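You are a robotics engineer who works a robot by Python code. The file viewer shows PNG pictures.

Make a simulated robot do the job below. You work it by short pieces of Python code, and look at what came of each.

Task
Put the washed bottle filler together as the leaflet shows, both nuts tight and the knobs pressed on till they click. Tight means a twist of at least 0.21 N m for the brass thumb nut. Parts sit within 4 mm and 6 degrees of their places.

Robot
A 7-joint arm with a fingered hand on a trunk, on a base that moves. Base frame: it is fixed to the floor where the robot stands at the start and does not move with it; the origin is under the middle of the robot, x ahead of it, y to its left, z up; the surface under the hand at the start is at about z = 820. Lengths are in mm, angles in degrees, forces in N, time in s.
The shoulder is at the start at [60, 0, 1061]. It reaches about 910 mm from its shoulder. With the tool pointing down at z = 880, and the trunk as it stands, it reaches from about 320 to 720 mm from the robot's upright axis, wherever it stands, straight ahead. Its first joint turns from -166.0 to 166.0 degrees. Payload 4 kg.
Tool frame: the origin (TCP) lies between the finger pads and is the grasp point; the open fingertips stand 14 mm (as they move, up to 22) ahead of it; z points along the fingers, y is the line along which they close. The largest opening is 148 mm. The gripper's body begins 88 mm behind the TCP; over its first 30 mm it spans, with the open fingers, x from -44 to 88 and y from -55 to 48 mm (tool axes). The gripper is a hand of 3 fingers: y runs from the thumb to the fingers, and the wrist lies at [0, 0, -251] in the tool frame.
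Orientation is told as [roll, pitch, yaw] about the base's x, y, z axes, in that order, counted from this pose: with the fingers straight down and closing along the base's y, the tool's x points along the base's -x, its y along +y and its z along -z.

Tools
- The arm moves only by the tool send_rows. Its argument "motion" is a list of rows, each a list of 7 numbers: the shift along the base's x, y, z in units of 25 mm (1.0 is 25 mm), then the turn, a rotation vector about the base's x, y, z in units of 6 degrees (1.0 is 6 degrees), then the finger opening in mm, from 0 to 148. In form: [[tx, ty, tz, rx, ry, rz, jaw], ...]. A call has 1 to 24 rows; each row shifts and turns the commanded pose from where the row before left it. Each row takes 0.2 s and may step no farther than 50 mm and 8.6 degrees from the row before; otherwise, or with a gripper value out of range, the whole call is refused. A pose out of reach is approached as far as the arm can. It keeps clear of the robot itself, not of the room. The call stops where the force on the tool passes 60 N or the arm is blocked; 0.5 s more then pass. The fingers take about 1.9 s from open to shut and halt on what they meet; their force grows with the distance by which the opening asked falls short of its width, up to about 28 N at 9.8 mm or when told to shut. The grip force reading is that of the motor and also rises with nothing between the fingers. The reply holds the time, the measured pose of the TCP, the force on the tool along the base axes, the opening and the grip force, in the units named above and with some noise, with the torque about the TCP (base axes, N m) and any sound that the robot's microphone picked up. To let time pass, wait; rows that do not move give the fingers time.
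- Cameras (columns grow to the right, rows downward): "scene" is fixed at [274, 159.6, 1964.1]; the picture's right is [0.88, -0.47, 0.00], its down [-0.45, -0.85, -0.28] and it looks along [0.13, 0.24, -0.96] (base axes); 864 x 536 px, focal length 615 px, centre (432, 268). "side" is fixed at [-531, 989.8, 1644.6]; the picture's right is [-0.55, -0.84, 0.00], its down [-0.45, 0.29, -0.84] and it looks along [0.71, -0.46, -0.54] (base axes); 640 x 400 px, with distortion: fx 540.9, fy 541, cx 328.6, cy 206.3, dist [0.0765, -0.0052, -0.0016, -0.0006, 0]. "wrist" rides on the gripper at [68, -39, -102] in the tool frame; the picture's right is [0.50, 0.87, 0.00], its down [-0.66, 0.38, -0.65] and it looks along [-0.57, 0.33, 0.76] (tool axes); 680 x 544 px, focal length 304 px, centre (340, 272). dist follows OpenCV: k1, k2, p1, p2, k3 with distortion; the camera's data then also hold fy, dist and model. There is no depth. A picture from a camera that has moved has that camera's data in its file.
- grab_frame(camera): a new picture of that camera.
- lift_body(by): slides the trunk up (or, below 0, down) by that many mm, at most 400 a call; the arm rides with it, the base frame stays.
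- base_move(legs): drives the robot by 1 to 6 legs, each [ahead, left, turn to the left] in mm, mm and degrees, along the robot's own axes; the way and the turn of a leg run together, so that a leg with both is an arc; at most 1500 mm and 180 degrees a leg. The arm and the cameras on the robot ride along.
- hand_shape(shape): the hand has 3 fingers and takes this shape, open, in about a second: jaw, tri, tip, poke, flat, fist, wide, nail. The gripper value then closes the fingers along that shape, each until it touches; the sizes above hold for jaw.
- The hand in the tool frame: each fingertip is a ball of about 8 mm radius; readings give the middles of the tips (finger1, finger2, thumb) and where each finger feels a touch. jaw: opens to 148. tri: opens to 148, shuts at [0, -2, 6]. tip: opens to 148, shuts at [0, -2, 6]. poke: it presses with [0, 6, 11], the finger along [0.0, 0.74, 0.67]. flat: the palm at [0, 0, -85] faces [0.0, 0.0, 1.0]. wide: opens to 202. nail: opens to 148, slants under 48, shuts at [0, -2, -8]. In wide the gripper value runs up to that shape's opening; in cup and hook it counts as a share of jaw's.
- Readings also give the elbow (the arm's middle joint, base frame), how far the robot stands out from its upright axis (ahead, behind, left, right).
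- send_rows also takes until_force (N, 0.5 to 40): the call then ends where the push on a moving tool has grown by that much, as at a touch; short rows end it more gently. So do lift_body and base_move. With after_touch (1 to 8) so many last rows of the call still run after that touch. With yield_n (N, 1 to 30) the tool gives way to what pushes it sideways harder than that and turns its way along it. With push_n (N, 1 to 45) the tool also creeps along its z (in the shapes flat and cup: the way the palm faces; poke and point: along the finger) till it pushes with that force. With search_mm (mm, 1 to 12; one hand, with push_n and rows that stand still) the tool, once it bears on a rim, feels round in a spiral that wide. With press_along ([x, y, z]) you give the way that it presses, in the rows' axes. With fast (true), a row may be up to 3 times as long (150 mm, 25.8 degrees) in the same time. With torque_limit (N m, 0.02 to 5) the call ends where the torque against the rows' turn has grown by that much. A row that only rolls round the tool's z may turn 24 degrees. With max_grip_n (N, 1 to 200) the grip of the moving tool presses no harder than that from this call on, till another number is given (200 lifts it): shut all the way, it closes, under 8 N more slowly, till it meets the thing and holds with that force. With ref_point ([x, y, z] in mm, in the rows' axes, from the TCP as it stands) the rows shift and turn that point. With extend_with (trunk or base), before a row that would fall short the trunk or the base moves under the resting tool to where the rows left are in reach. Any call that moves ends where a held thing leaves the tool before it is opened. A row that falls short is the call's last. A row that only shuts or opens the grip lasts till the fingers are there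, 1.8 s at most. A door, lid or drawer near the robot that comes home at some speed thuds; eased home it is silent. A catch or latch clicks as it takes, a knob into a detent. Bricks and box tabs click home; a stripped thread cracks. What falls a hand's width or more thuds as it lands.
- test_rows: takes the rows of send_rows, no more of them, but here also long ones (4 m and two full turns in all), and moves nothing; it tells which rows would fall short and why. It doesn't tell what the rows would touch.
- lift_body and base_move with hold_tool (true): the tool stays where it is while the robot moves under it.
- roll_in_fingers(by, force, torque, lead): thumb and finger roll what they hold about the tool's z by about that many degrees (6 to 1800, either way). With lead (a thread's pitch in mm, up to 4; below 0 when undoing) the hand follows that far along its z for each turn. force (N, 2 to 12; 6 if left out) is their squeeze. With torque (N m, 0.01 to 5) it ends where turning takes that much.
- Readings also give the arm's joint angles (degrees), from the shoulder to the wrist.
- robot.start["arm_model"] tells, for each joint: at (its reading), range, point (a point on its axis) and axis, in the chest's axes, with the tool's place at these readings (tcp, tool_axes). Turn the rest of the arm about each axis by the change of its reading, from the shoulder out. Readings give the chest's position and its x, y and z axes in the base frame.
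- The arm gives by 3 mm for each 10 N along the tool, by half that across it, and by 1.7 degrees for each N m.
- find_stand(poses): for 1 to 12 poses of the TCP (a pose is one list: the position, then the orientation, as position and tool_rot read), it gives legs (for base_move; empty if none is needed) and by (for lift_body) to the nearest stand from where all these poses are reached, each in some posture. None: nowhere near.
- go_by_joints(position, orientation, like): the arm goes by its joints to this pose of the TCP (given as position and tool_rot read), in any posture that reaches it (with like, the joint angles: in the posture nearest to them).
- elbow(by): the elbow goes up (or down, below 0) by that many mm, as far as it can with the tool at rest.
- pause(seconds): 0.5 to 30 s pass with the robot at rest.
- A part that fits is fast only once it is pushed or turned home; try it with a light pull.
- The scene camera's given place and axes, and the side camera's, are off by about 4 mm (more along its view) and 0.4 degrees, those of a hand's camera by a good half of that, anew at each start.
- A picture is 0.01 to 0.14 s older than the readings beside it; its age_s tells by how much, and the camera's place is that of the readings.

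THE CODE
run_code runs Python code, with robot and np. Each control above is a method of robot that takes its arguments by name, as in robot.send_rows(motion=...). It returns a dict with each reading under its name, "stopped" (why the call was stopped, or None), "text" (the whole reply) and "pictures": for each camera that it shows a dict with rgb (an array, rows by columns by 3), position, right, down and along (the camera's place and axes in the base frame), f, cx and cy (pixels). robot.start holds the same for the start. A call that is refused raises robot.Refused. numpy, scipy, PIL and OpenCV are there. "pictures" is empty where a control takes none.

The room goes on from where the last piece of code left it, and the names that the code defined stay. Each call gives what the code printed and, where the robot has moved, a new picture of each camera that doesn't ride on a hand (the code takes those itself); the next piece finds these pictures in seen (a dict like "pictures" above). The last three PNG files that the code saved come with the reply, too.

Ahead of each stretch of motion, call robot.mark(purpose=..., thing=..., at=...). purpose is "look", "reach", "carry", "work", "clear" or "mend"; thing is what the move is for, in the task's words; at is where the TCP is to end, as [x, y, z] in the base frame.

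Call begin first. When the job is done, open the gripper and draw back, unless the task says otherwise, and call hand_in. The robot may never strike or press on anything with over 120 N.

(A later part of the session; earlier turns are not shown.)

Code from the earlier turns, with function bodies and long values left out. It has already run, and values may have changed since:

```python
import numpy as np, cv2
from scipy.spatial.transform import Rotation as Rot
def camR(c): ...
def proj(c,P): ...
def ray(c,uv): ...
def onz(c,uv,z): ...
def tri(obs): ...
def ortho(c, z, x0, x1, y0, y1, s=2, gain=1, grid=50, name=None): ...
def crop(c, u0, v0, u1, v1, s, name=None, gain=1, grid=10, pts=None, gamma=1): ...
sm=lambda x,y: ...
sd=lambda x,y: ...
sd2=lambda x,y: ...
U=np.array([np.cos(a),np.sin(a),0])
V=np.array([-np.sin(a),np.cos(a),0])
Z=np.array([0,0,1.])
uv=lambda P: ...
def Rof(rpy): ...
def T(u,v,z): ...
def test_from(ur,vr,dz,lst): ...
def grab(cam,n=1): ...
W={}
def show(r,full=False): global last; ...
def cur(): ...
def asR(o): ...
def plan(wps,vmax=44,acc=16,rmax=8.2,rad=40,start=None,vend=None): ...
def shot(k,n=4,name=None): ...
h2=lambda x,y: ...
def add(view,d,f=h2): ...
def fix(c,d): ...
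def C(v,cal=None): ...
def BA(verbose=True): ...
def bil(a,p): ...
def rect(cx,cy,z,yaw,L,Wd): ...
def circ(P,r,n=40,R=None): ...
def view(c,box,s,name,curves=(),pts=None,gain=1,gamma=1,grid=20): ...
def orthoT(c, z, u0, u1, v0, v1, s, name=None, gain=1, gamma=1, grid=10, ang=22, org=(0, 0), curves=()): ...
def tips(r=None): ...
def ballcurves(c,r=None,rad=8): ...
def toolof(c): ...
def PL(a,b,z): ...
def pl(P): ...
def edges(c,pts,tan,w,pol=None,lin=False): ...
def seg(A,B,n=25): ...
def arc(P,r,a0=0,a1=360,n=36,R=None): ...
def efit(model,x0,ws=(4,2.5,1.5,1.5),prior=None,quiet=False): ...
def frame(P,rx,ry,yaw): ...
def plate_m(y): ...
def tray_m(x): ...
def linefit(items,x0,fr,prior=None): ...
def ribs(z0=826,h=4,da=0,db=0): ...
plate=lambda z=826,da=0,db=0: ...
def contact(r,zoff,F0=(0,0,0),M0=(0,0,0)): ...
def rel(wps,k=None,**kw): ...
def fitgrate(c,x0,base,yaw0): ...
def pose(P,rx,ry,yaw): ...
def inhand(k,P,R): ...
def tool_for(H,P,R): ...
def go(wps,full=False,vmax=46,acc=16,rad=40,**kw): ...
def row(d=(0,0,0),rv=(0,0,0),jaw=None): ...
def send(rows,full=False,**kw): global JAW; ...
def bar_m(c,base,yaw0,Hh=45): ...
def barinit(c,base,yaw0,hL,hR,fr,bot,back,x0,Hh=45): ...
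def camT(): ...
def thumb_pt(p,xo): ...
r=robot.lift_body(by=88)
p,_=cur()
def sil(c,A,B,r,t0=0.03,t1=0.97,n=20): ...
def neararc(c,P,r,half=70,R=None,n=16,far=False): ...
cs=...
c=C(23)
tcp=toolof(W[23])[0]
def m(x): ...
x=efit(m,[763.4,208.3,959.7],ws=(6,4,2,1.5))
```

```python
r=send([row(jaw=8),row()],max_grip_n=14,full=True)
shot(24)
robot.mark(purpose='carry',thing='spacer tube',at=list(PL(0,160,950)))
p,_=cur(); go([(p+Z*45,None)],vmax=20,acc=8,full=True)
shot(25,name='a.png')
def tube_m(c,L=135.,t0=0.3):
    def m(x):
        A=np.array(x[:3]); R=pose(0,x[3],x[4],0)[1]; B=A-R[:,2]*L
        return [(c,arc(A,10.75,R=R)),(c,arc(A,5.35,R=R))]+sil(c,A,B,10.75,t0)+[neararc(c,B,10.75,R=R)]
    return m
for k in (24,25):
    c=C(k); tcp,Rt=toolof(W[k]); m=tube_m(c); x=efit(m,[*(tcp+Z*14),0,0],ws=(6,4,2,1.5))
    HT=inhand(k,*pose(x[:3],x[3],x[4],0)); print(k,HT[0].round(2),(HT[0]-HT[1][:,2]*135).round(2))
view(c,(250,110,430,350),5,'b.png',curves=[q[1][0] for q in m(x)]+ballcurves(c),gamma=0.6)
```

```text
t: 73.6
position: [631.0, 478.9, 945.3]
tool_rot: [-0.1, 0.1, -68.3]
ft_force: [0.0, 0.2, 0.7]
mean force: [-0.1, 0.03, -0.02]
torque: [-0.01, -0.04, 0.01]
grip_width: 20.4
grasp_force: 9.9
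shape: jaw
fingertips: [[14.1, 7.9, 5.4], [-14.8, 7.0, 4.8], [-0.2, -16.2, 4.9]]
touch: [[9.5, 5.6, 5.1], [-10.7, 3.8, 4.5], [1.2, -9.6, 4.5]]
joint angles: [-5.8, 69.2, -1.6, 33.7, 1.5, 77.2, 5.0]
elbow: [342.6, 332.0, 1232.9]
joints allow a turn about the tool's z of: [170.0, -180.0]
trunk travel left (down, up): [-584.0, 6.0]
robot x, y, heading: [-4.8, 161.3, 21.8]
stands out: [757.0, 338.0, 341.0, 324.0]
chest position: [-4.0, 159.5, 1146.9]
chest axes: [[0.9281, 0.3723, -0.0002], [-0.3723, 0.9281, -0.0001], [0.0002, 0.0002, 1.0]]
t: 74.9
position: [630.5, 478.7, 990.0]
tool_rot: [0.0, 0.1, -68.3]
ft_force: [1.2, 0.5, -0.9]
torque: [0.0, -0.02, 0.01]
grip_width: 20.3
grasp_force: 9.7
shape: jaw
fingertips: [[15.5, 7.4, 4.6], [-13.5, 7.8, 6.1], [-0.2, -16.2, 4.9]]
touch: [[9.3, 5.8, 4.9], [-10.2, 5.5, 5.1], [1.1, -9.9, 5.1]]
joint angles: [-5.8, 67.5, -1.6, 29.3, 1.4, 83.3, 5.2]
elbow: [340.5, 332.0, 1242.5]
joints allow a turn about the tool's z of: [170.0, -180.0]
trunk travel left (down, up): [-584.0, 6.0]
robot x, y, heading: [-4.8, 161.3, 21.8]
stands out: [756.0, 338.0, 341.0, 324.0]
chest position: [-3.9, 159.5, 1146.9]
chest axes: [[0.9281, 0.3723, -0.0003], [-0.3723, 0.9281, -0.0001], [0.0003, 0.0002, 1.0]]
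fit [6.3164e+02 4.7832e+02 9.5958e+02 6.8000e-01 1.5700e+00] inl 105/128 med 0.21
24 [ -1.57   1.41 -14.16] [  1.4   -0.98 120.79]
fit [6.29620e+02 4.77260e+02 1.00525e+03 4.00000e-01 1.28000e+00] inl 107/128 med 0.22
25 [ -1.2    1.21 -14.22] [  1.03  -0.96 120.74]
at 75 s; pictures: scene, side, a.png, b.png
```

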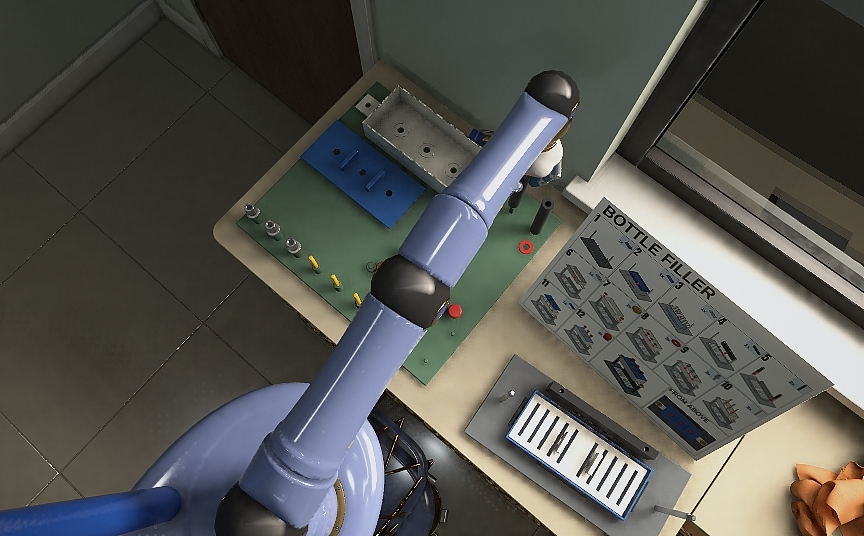

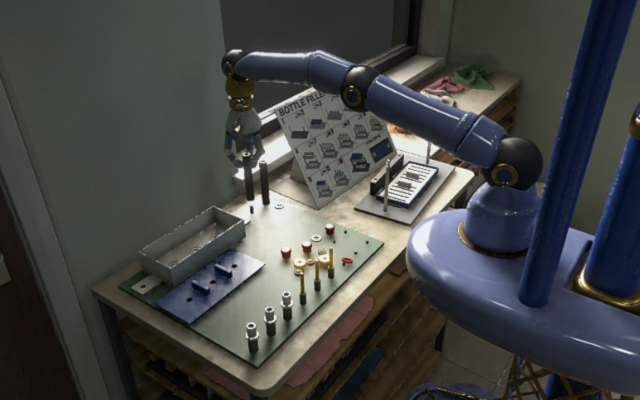

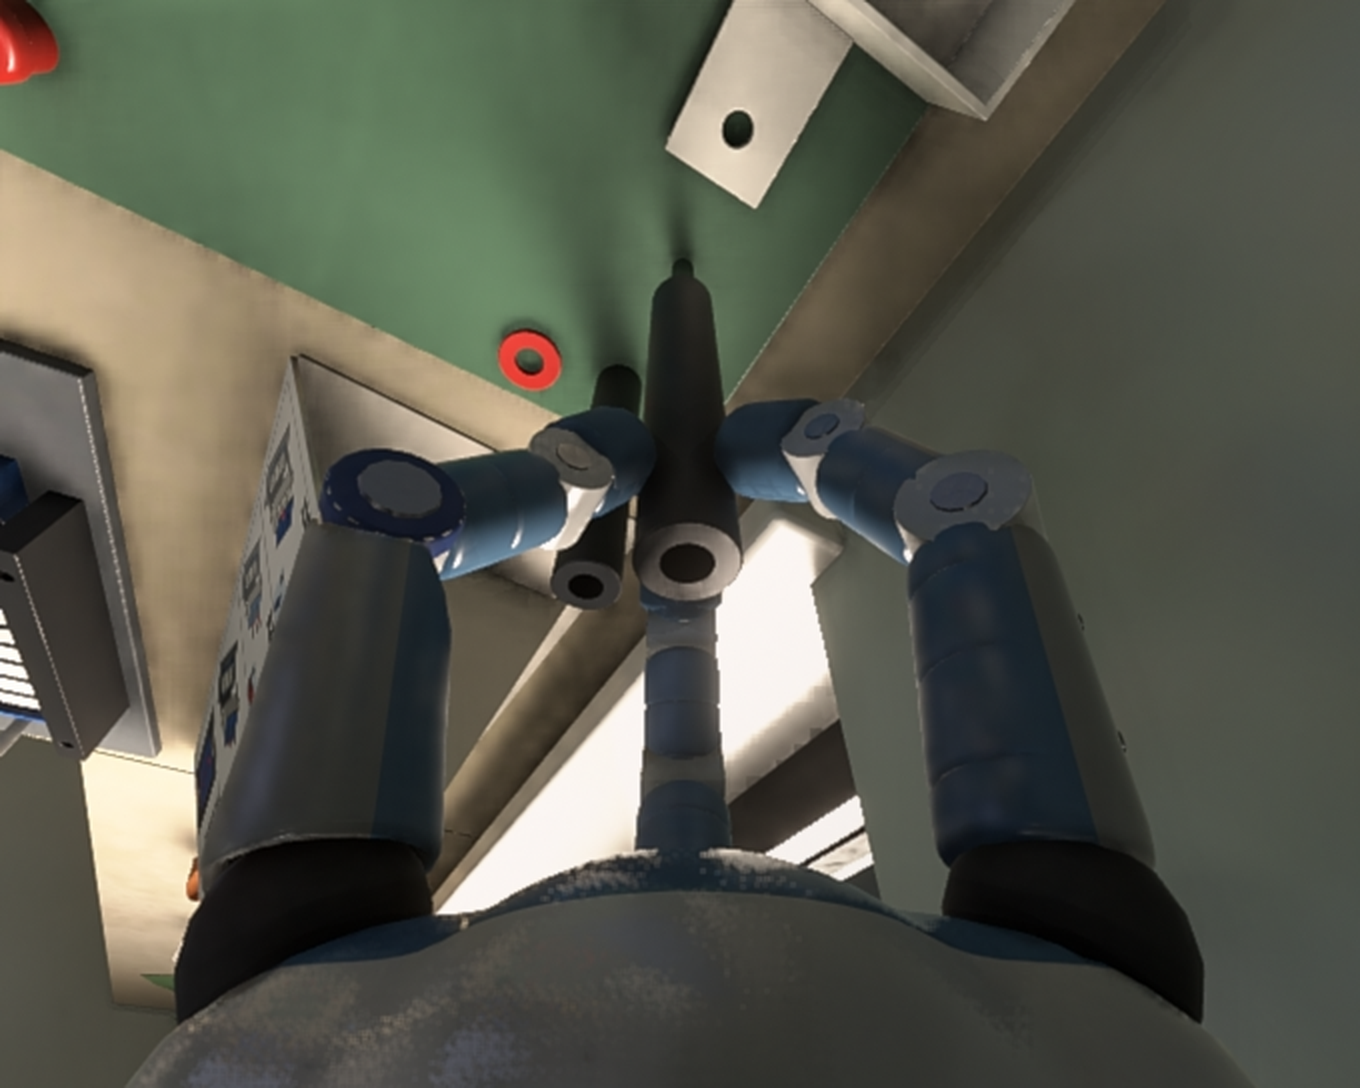

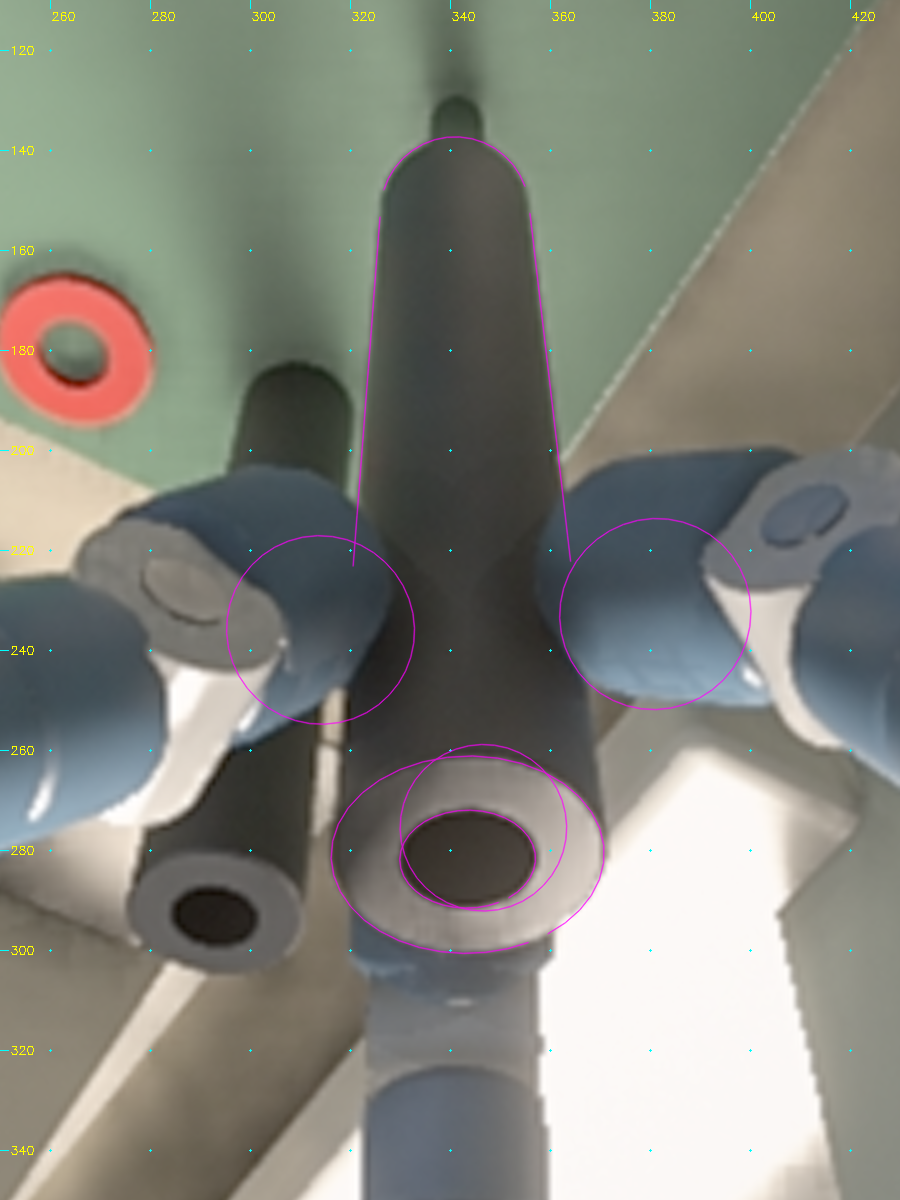

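```python
def camdir(R):
    d=R@np.array([68,-39.2,0]); d[2]=0; return d/np.linalg.norm(d)
Rn=Rof([0,0,-68])
def upright(H,Rn):
    """tool orientation near Rn that makes the held thing's z axis vertical"""
    ax=Rn@H[1][:,2]; v=np.cross(ax,Z); s=np.linalg.norm(v)
    return Rot.from_rotvec(v/max(s,1e-9)*np.arcsin(s)).as_matrix()@Rn
R=upright(HT,Rn); bot=HT[0]-HT[1][:,2]*135
p=PL(0,160,987+22)-camdir(R)*9-R@bot
rel([(T(700,210,1040),None),(T(560,130,1140),R),(p,R)],25,rad=[50,80])
shot(26,name='a.png');
```

```text
t 77.8 stop None pos [432.9, 166.5, 1128.3] uv [ 463.7   -7.8 1128.3] rot [0.9, -0.9, -67.9] F [0.0, 0.2, -1.2] M [-0.01, -0.01, 0.03] w 20.2 g 9.9
    {'touch': [[10.2, 5.8, 5.1], [-9.4, 5.3, 4.0], [1.5, -10.2, 4.7]], "joints allow a turn about the tool's z of": [200.0, -150.0]}
at 78 s; pictures: scene, side, a.png
```

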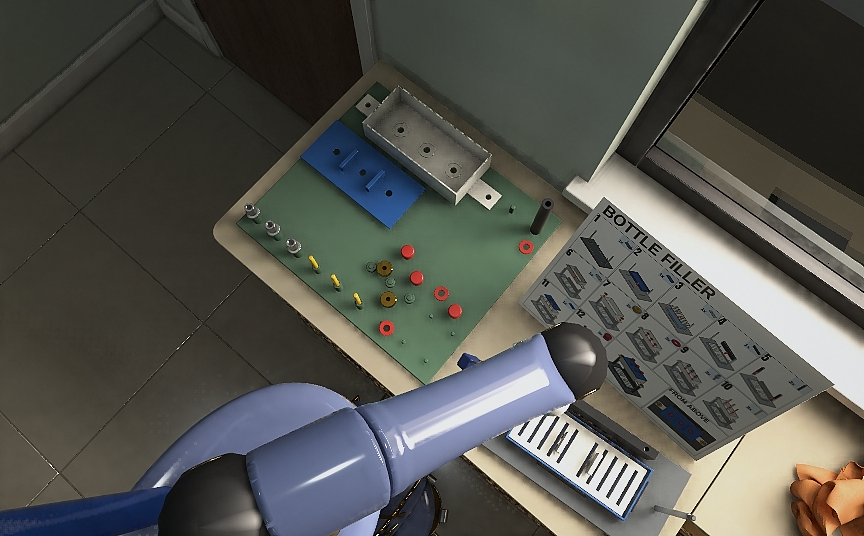

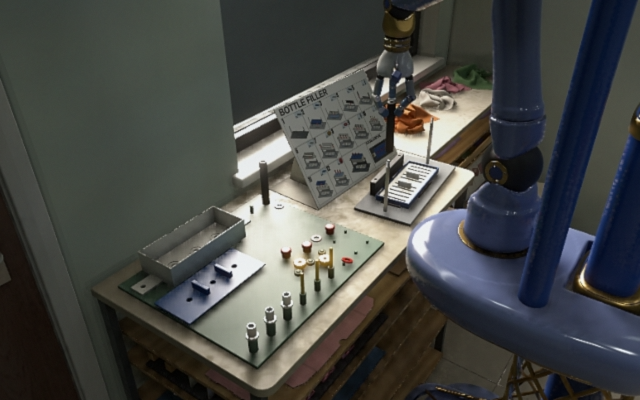

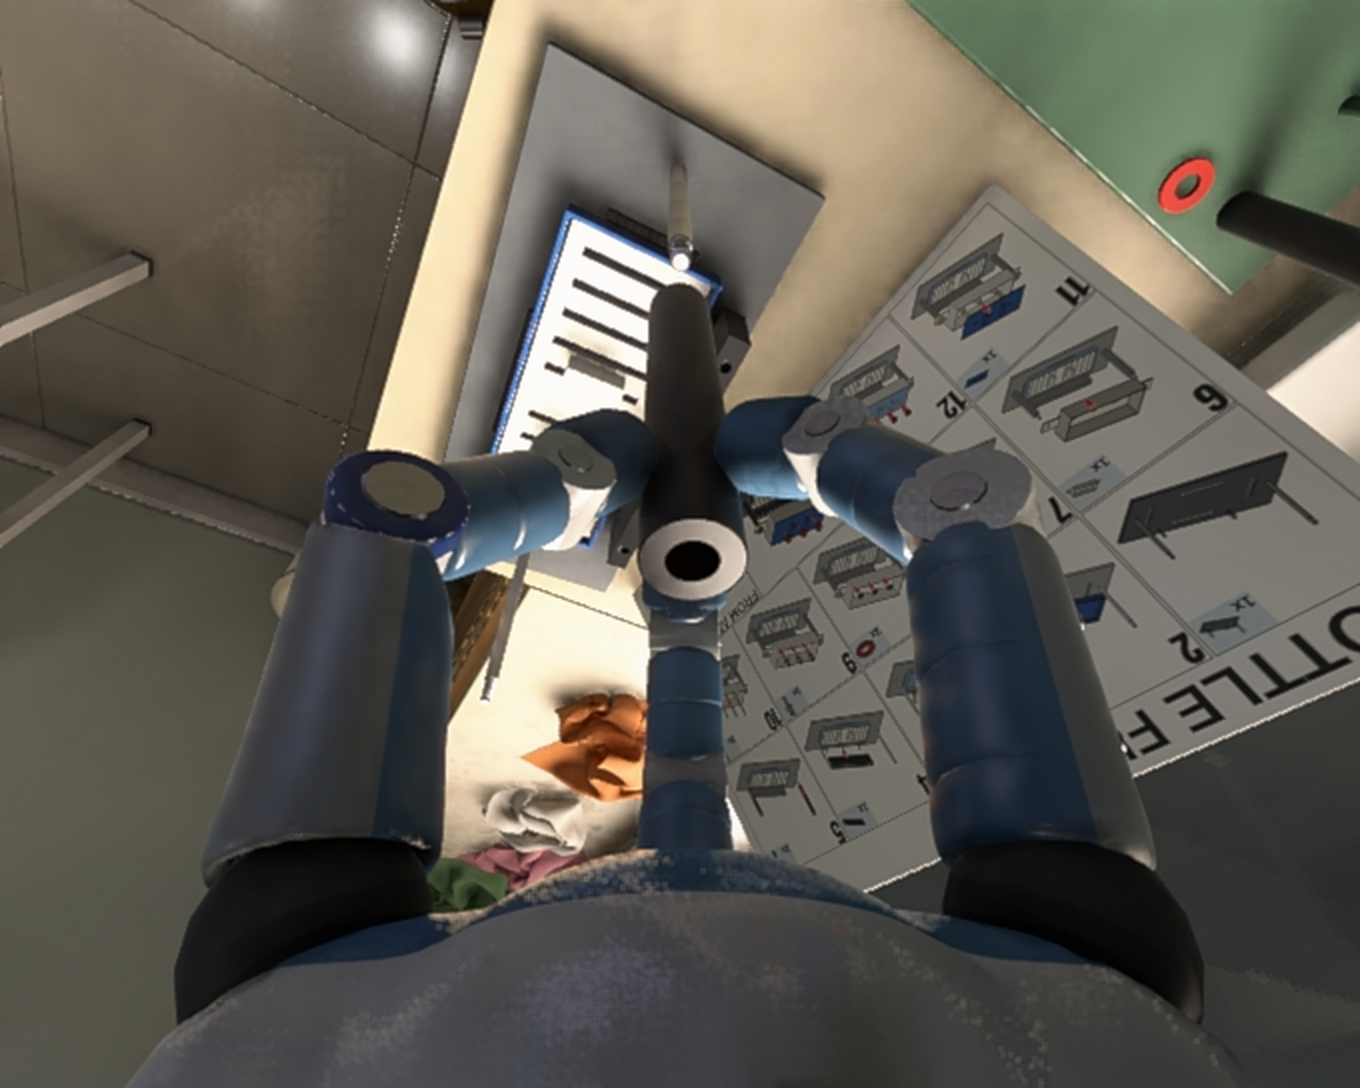

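```python
c=C(26); tcp,Rt=toolof(W[26]); m=tube_m(c); x=efit(m,[*(tcp+Z*14),0,0],ws=(6,4,2,1.5))
HT=inhand(26,*pose(x[:3],x[3],x[4],0)); bot=HT[0]-HT[1][:,2]*135; print(HT[0].round(2),bot.round(2),pl(tcp+Rt@bot))
view(c,(310,70,375,180),13,'a.png',curves=[q[1][0] for q in m(x)]+[circ(PL(0,160,987),3),circ(PL(0,160,826),4)],grid=5)
crop(c,360,80,680,440,4,'b.png',gain=1.6)
```

```text
fit [ 4.35710e+02  1.67520e+02  1.14124e+03 -1.33000e+00 -3.80000e-01] inl 98/128 med 0.18
[ -0.48   2.   -13.76] [ -2.12  -0.47 121.21] [   6.45  149.37 1006.28]
at 78 s; pictures: a.png, b.png
```

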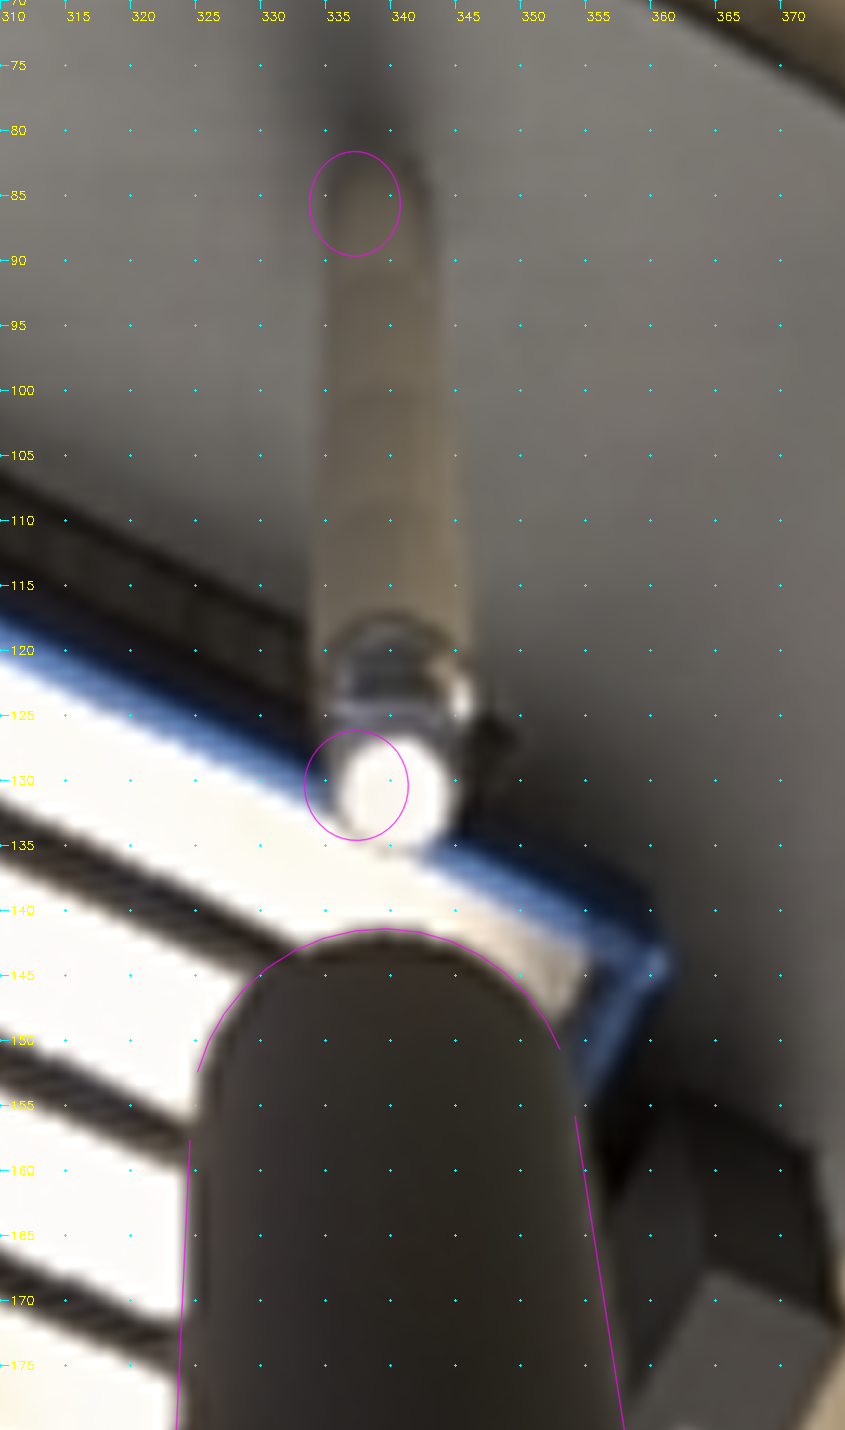

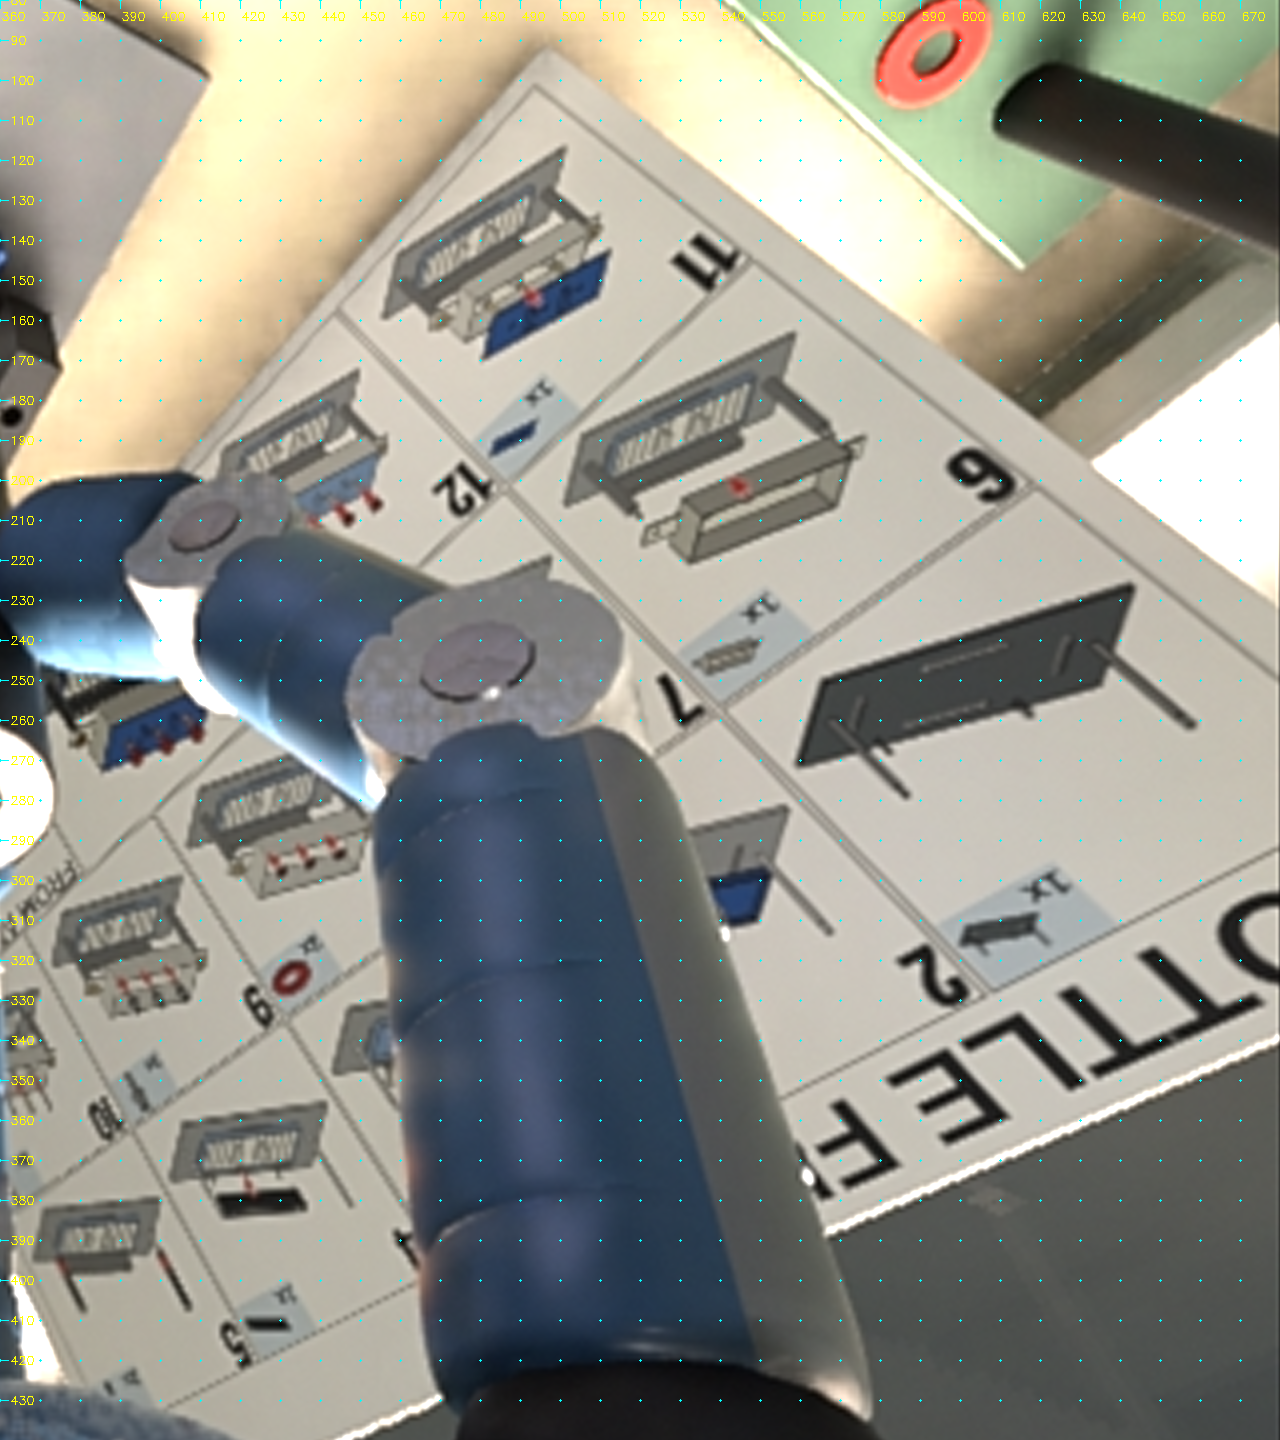

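```python
for z in (986,988,990): print(pl(onz(c,(340.2,131),z)))
print(pl(onz(c,(339,85.8),826.5)))
def rel(wps,k=None,**kw):
    """waypoints given in the frame of hand picture k (taken at the present pose)"""
    p,Rt=toolof(W[k]); off=cur()[0]-p; Rc=cur()[1]@Rt.T
    return go([(np.array(w[0])+off,None if len(w)<2 or w[1] is None else Rc@asR(w[1]),*w[2:]) for w in wps],**kw)
Pp=onz(c,(340.2,131),988)
R=upright(HT,Rt); p=Pp+Z*5-R@bot
rel([(p+Z*5,R),(p,R)],26,vmax=10,acc=7,rad=3)
r=send([row(-Z*3)]*2+[row(-Z*2)]*3+[row(-Z*4)]*3,until_force=2.5,full=True)
shot(27,name='a.png');
```

```text
[  2.19 160.26 986.  ]
[  1.92 160.81 988.  ]
[  1.65 161.35 990.  ]
[  1.76 160.81 826.5 ]
t 78.8 stop None pos [425.6, 170.7, 1115.7] uv [ 458.6   -1.2 1115.7] rot [1.1, 0.2, -67.9] F [0.0, 1.0, -0.3] M [0.0, 0.01, -0.02] w 20.3 g 9.3
    {'touch': [[9.9, 6.7, 5.3], [-8.8, 6.0, 5.5], [1.0, -9.6, 5.0]], "joints allow a turn about the tool's z of": [200.0, -140.0]}
t: 80.8
position: [425.6, 172.8, 1090.7]
tool_rot: [1.0, 0.3, -67.9]
ft_force: [-0.1, 0.8, -0.2]
torque: [0.02, -0.01, 0.02]
grip_width: 20.6
grasp_force: 10.3
shape: jaw
fingertips: [[15.4, 9.5, 4.9], [-13.5, 7.8, 6.1], [-0.4, -15.5, 5.2]]
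touch: [[10.3, 6.5, 4.6], [-9.7, 6.3, 5.1], [1.0, -10.4, 5.1]]
joint angles: [13.1, 6.7, -11.3, 114.4, 2.3, 58.3, -25.8]
elbow: [126.3, 184.5, 1477.6]
joints allow a turn about the tool's z of: [200.0, -150.0]
trunk travel left (down, up): [-584.0, 6.0]
robot x, y, heading: [-4.8, 161.3, 21.8]
stands out: [453.0, 338.0, 341.0, 324.0]
chest position: [-4.1, 159.4, 1146.9]
chest axes: [[0.9281, 0.3723, -0.0001], [-0.3723, 0.9281, 0.0], [0.0001, 0.0, 1.0]]
at 81 s; pictures: scene, side, a.png
```

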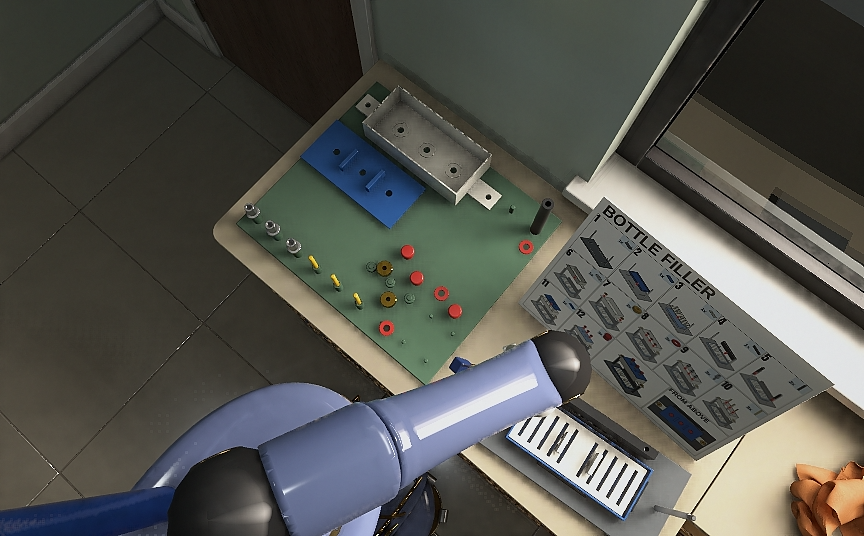

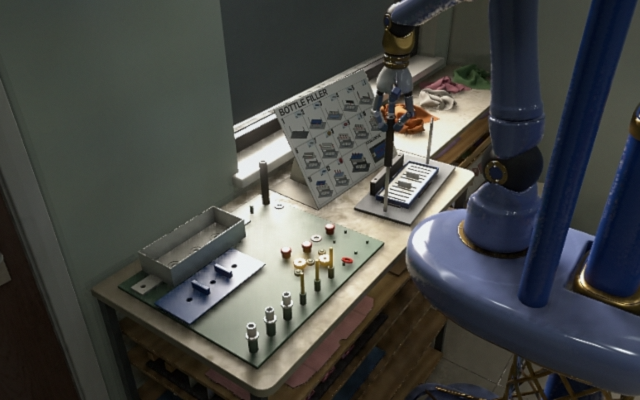

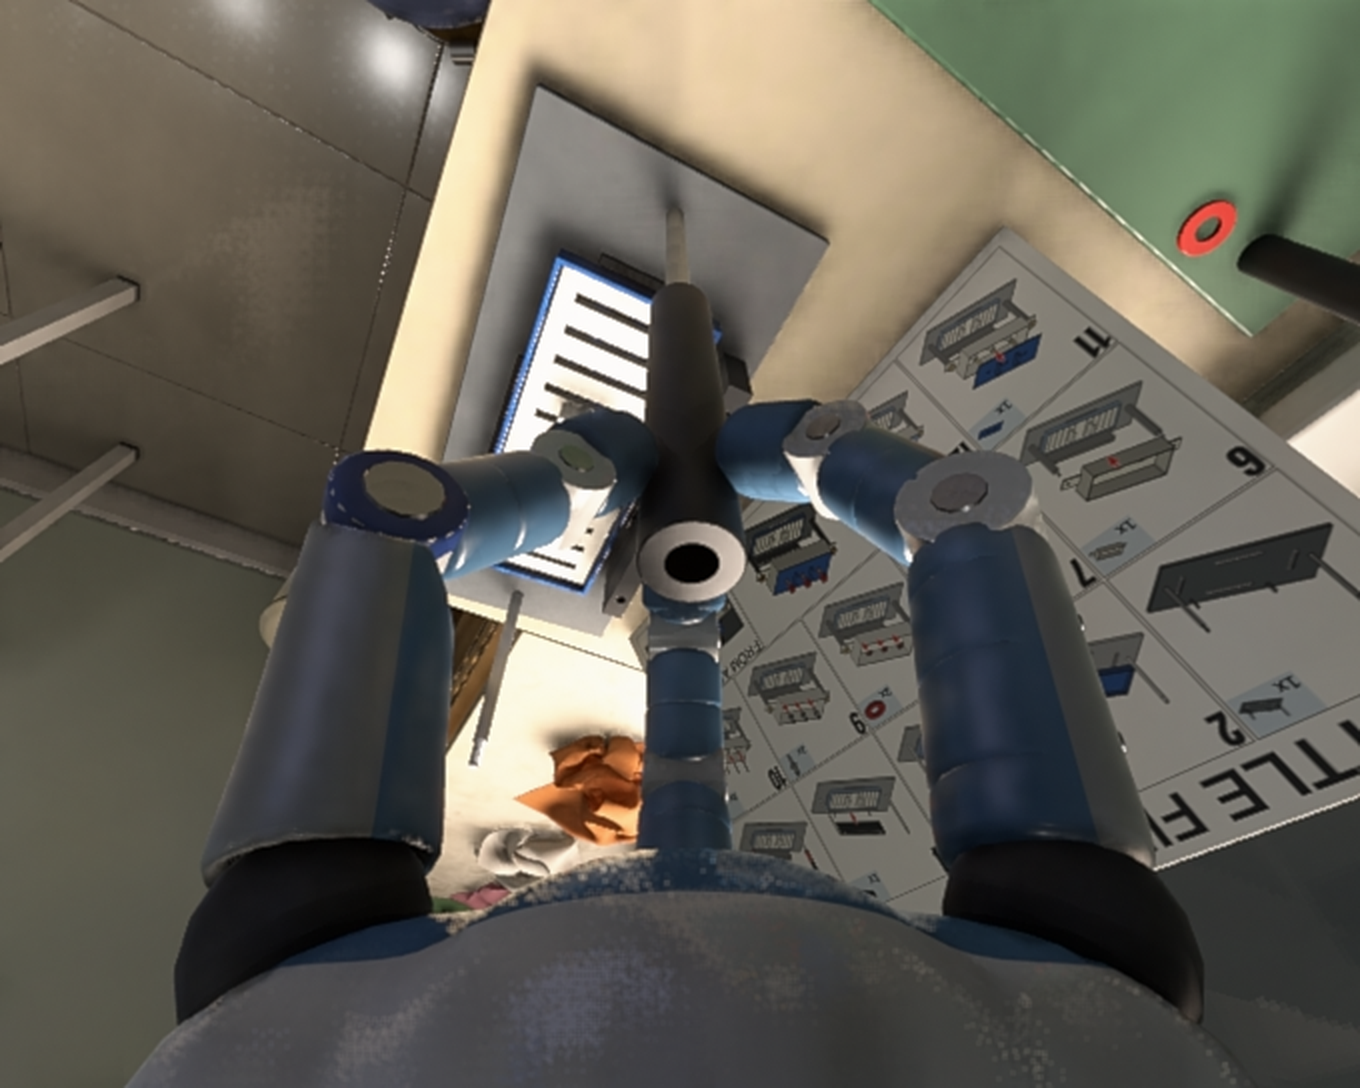

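```python
r=send([row(-Z*d) for d in (6,10,14,16,16,16,16,16,12,8,5)])
r=send([row(-Z*2.5)]*7,until_force=3,full=True)
shot(28,name='a.png');
```

```text
t 83.4 stop None pos [426.2, 172.6, 957.1] uv [4.598e+02 4.000e-01 9.571e+02] rot [1.1, 0.2, -67.9] F [2.9, -0.8, 0.1] M [-0.02, 0.01, 0.0] w 20.7 g 14.3
    {'touch': [[9.2, 6.1, 5.0], [-11.7, 3.7, 5.0], [1.4, -10.1, 4.9]], "joints allow a turn about the tool's z of": [250.0, -200.0]}
t: 85.1
position: [427.0, 172.4, 948.2]
tool_rot: [1.1, 0.2, -67.9]
ft_force: [2.4, -1.3, -0.7]
torque: [-0.01, -0.01, 0.02]
grip_width: 21.5
grasp_force: 13.9
shape: jaw
fingertips: [[13.8, 8.4, 4.6], [-13.5, 7.8, 6.1], [0.8, -15.0, 4.4]]
touch: [[8.7, 6.5, 4.9], [-10.1, 5.0, 4.8], [0.6, -10.4, 4.0]]
joint angles: [15.5, 22.1, -9.3, 124.1, 7.5, 33.4, -30.6]
elbow: [208.9, 193.0, 1447.1]
joints allow a turn about the tool's z of: [250.0, -200.0]
trunk travel left (down, up): [-582.0, 8.0]
robot x, y, heading: [-4.8, 161.3, 21.8]
stands out: [457.0, 338.0, 340.0, 324.0]
chest position: [-3.9, 159.2, 1146.8]
chest axes: [[0.9281, 0.3723, -0.0002], [-0.3723, 0.9281, 0.0002], [0.0003, -0.0001, 1.0]]
stopped in row 6: the force on the tool changed by as much as was asked; the commanded pose now lies on the row's line, as far along as the tool got
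at 85 s; pictures: scene, side, a.png
```

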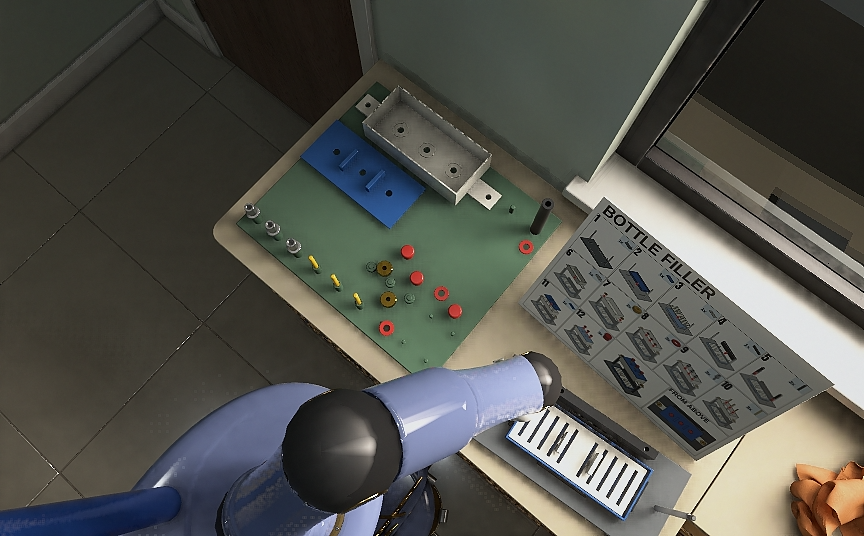

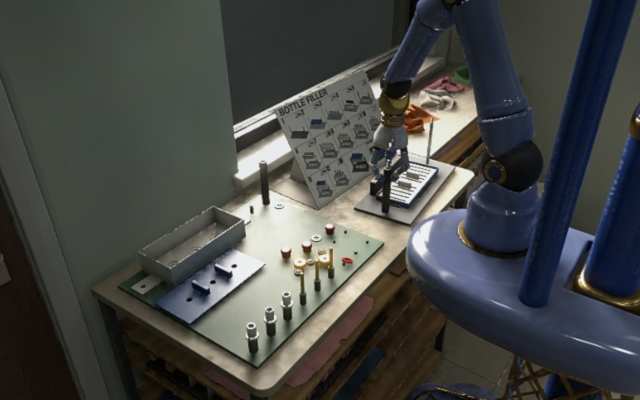

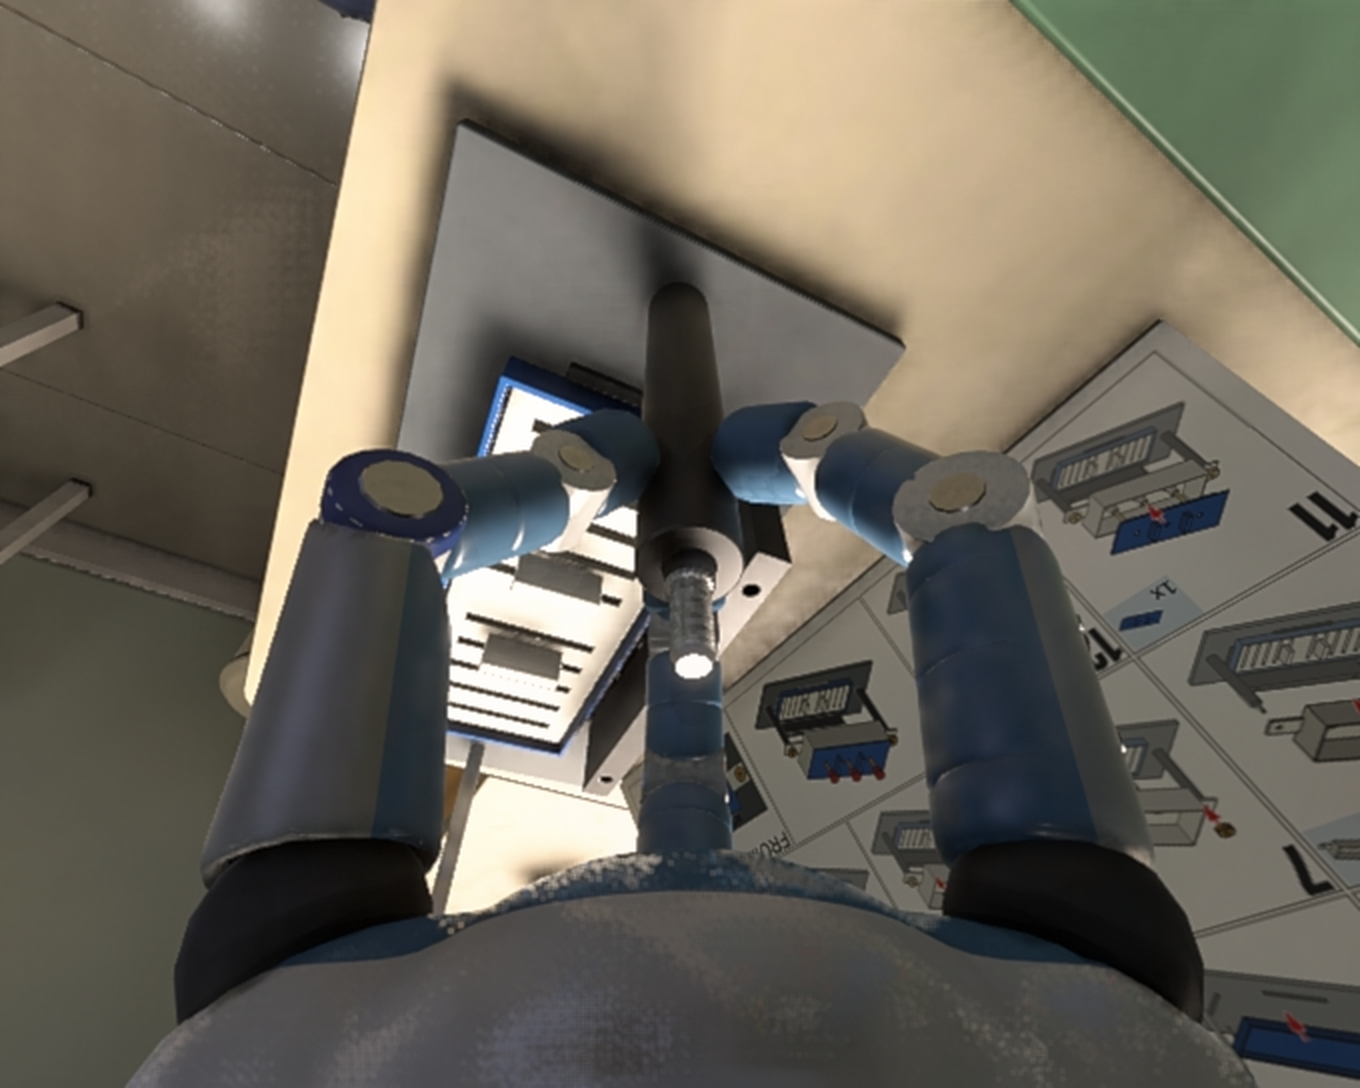

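```python
p,_=cur()
robot.mark(purpose='clear',thing='spacer tube',at=list(p+Z*75))
send([row(jaw=40)])
robot.mark(purpose='reach',thing='spacer tube',at=list(T(763.4,148.1,946)))
go([(p+Z*85,-68,40),(T(640,175,1025),-68,40),(T(764,160,1000),-68,40),(T(764,149,985),-68,40)],rad=[25,60,20])
shot(29,name='a.png'); c=C(29); tcp=toolof(W[29])[0]; print(uv(tcp))
def m(x):
    A=T(x[0],x[1],x[2]); B=T(x[0],x[1],824.5)
    return [(c,arc(A,10.75)),(c,arc(A,5.35))]+sil(c,A,B,10.75,0.1)+[neararc(c,B,10.75)]
x=efit(m,[763.4,148.1,959.7],ws=(6,4,2,1.5))
view(c,(250,90,430,330),5,'b.png',curves=[q[1][0] for q in m(x)],gamma=0.6)
```

```text
t 86.6 stop None pos [426.2, 173.2, 946.8] uv [4.600e+02 9.000e-01 9.468e+02] rot [1.1, 0.3, -67.9] F [0.4, -0.1, -0.1] M [0.02, -0.03, -0.03] w 40.7 g 0.0
    {'mean force': [0.83, -0.87, 0.28], "joints allow a turn about the tool's z of": [250.0, -200.0]}
t 89.8 stop None pos [652.1, 424.0, 983.3] uv [763.4 148.8 983.3] rot [0.0, 0.0, -67.9] F [0.8, -0.2, -0.9] M [-0.03, 0.03, 0.01] w 40.6 g 0.1
    {"joints allow a turn about the tool's z of": [180.0, -180.0]}
[762.5 149.8 984.9]
fit [762.24 148.55 959.95] inl 100/128 med 0.16
at 90 s; pictures: scene, side, a.png, b.png
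```

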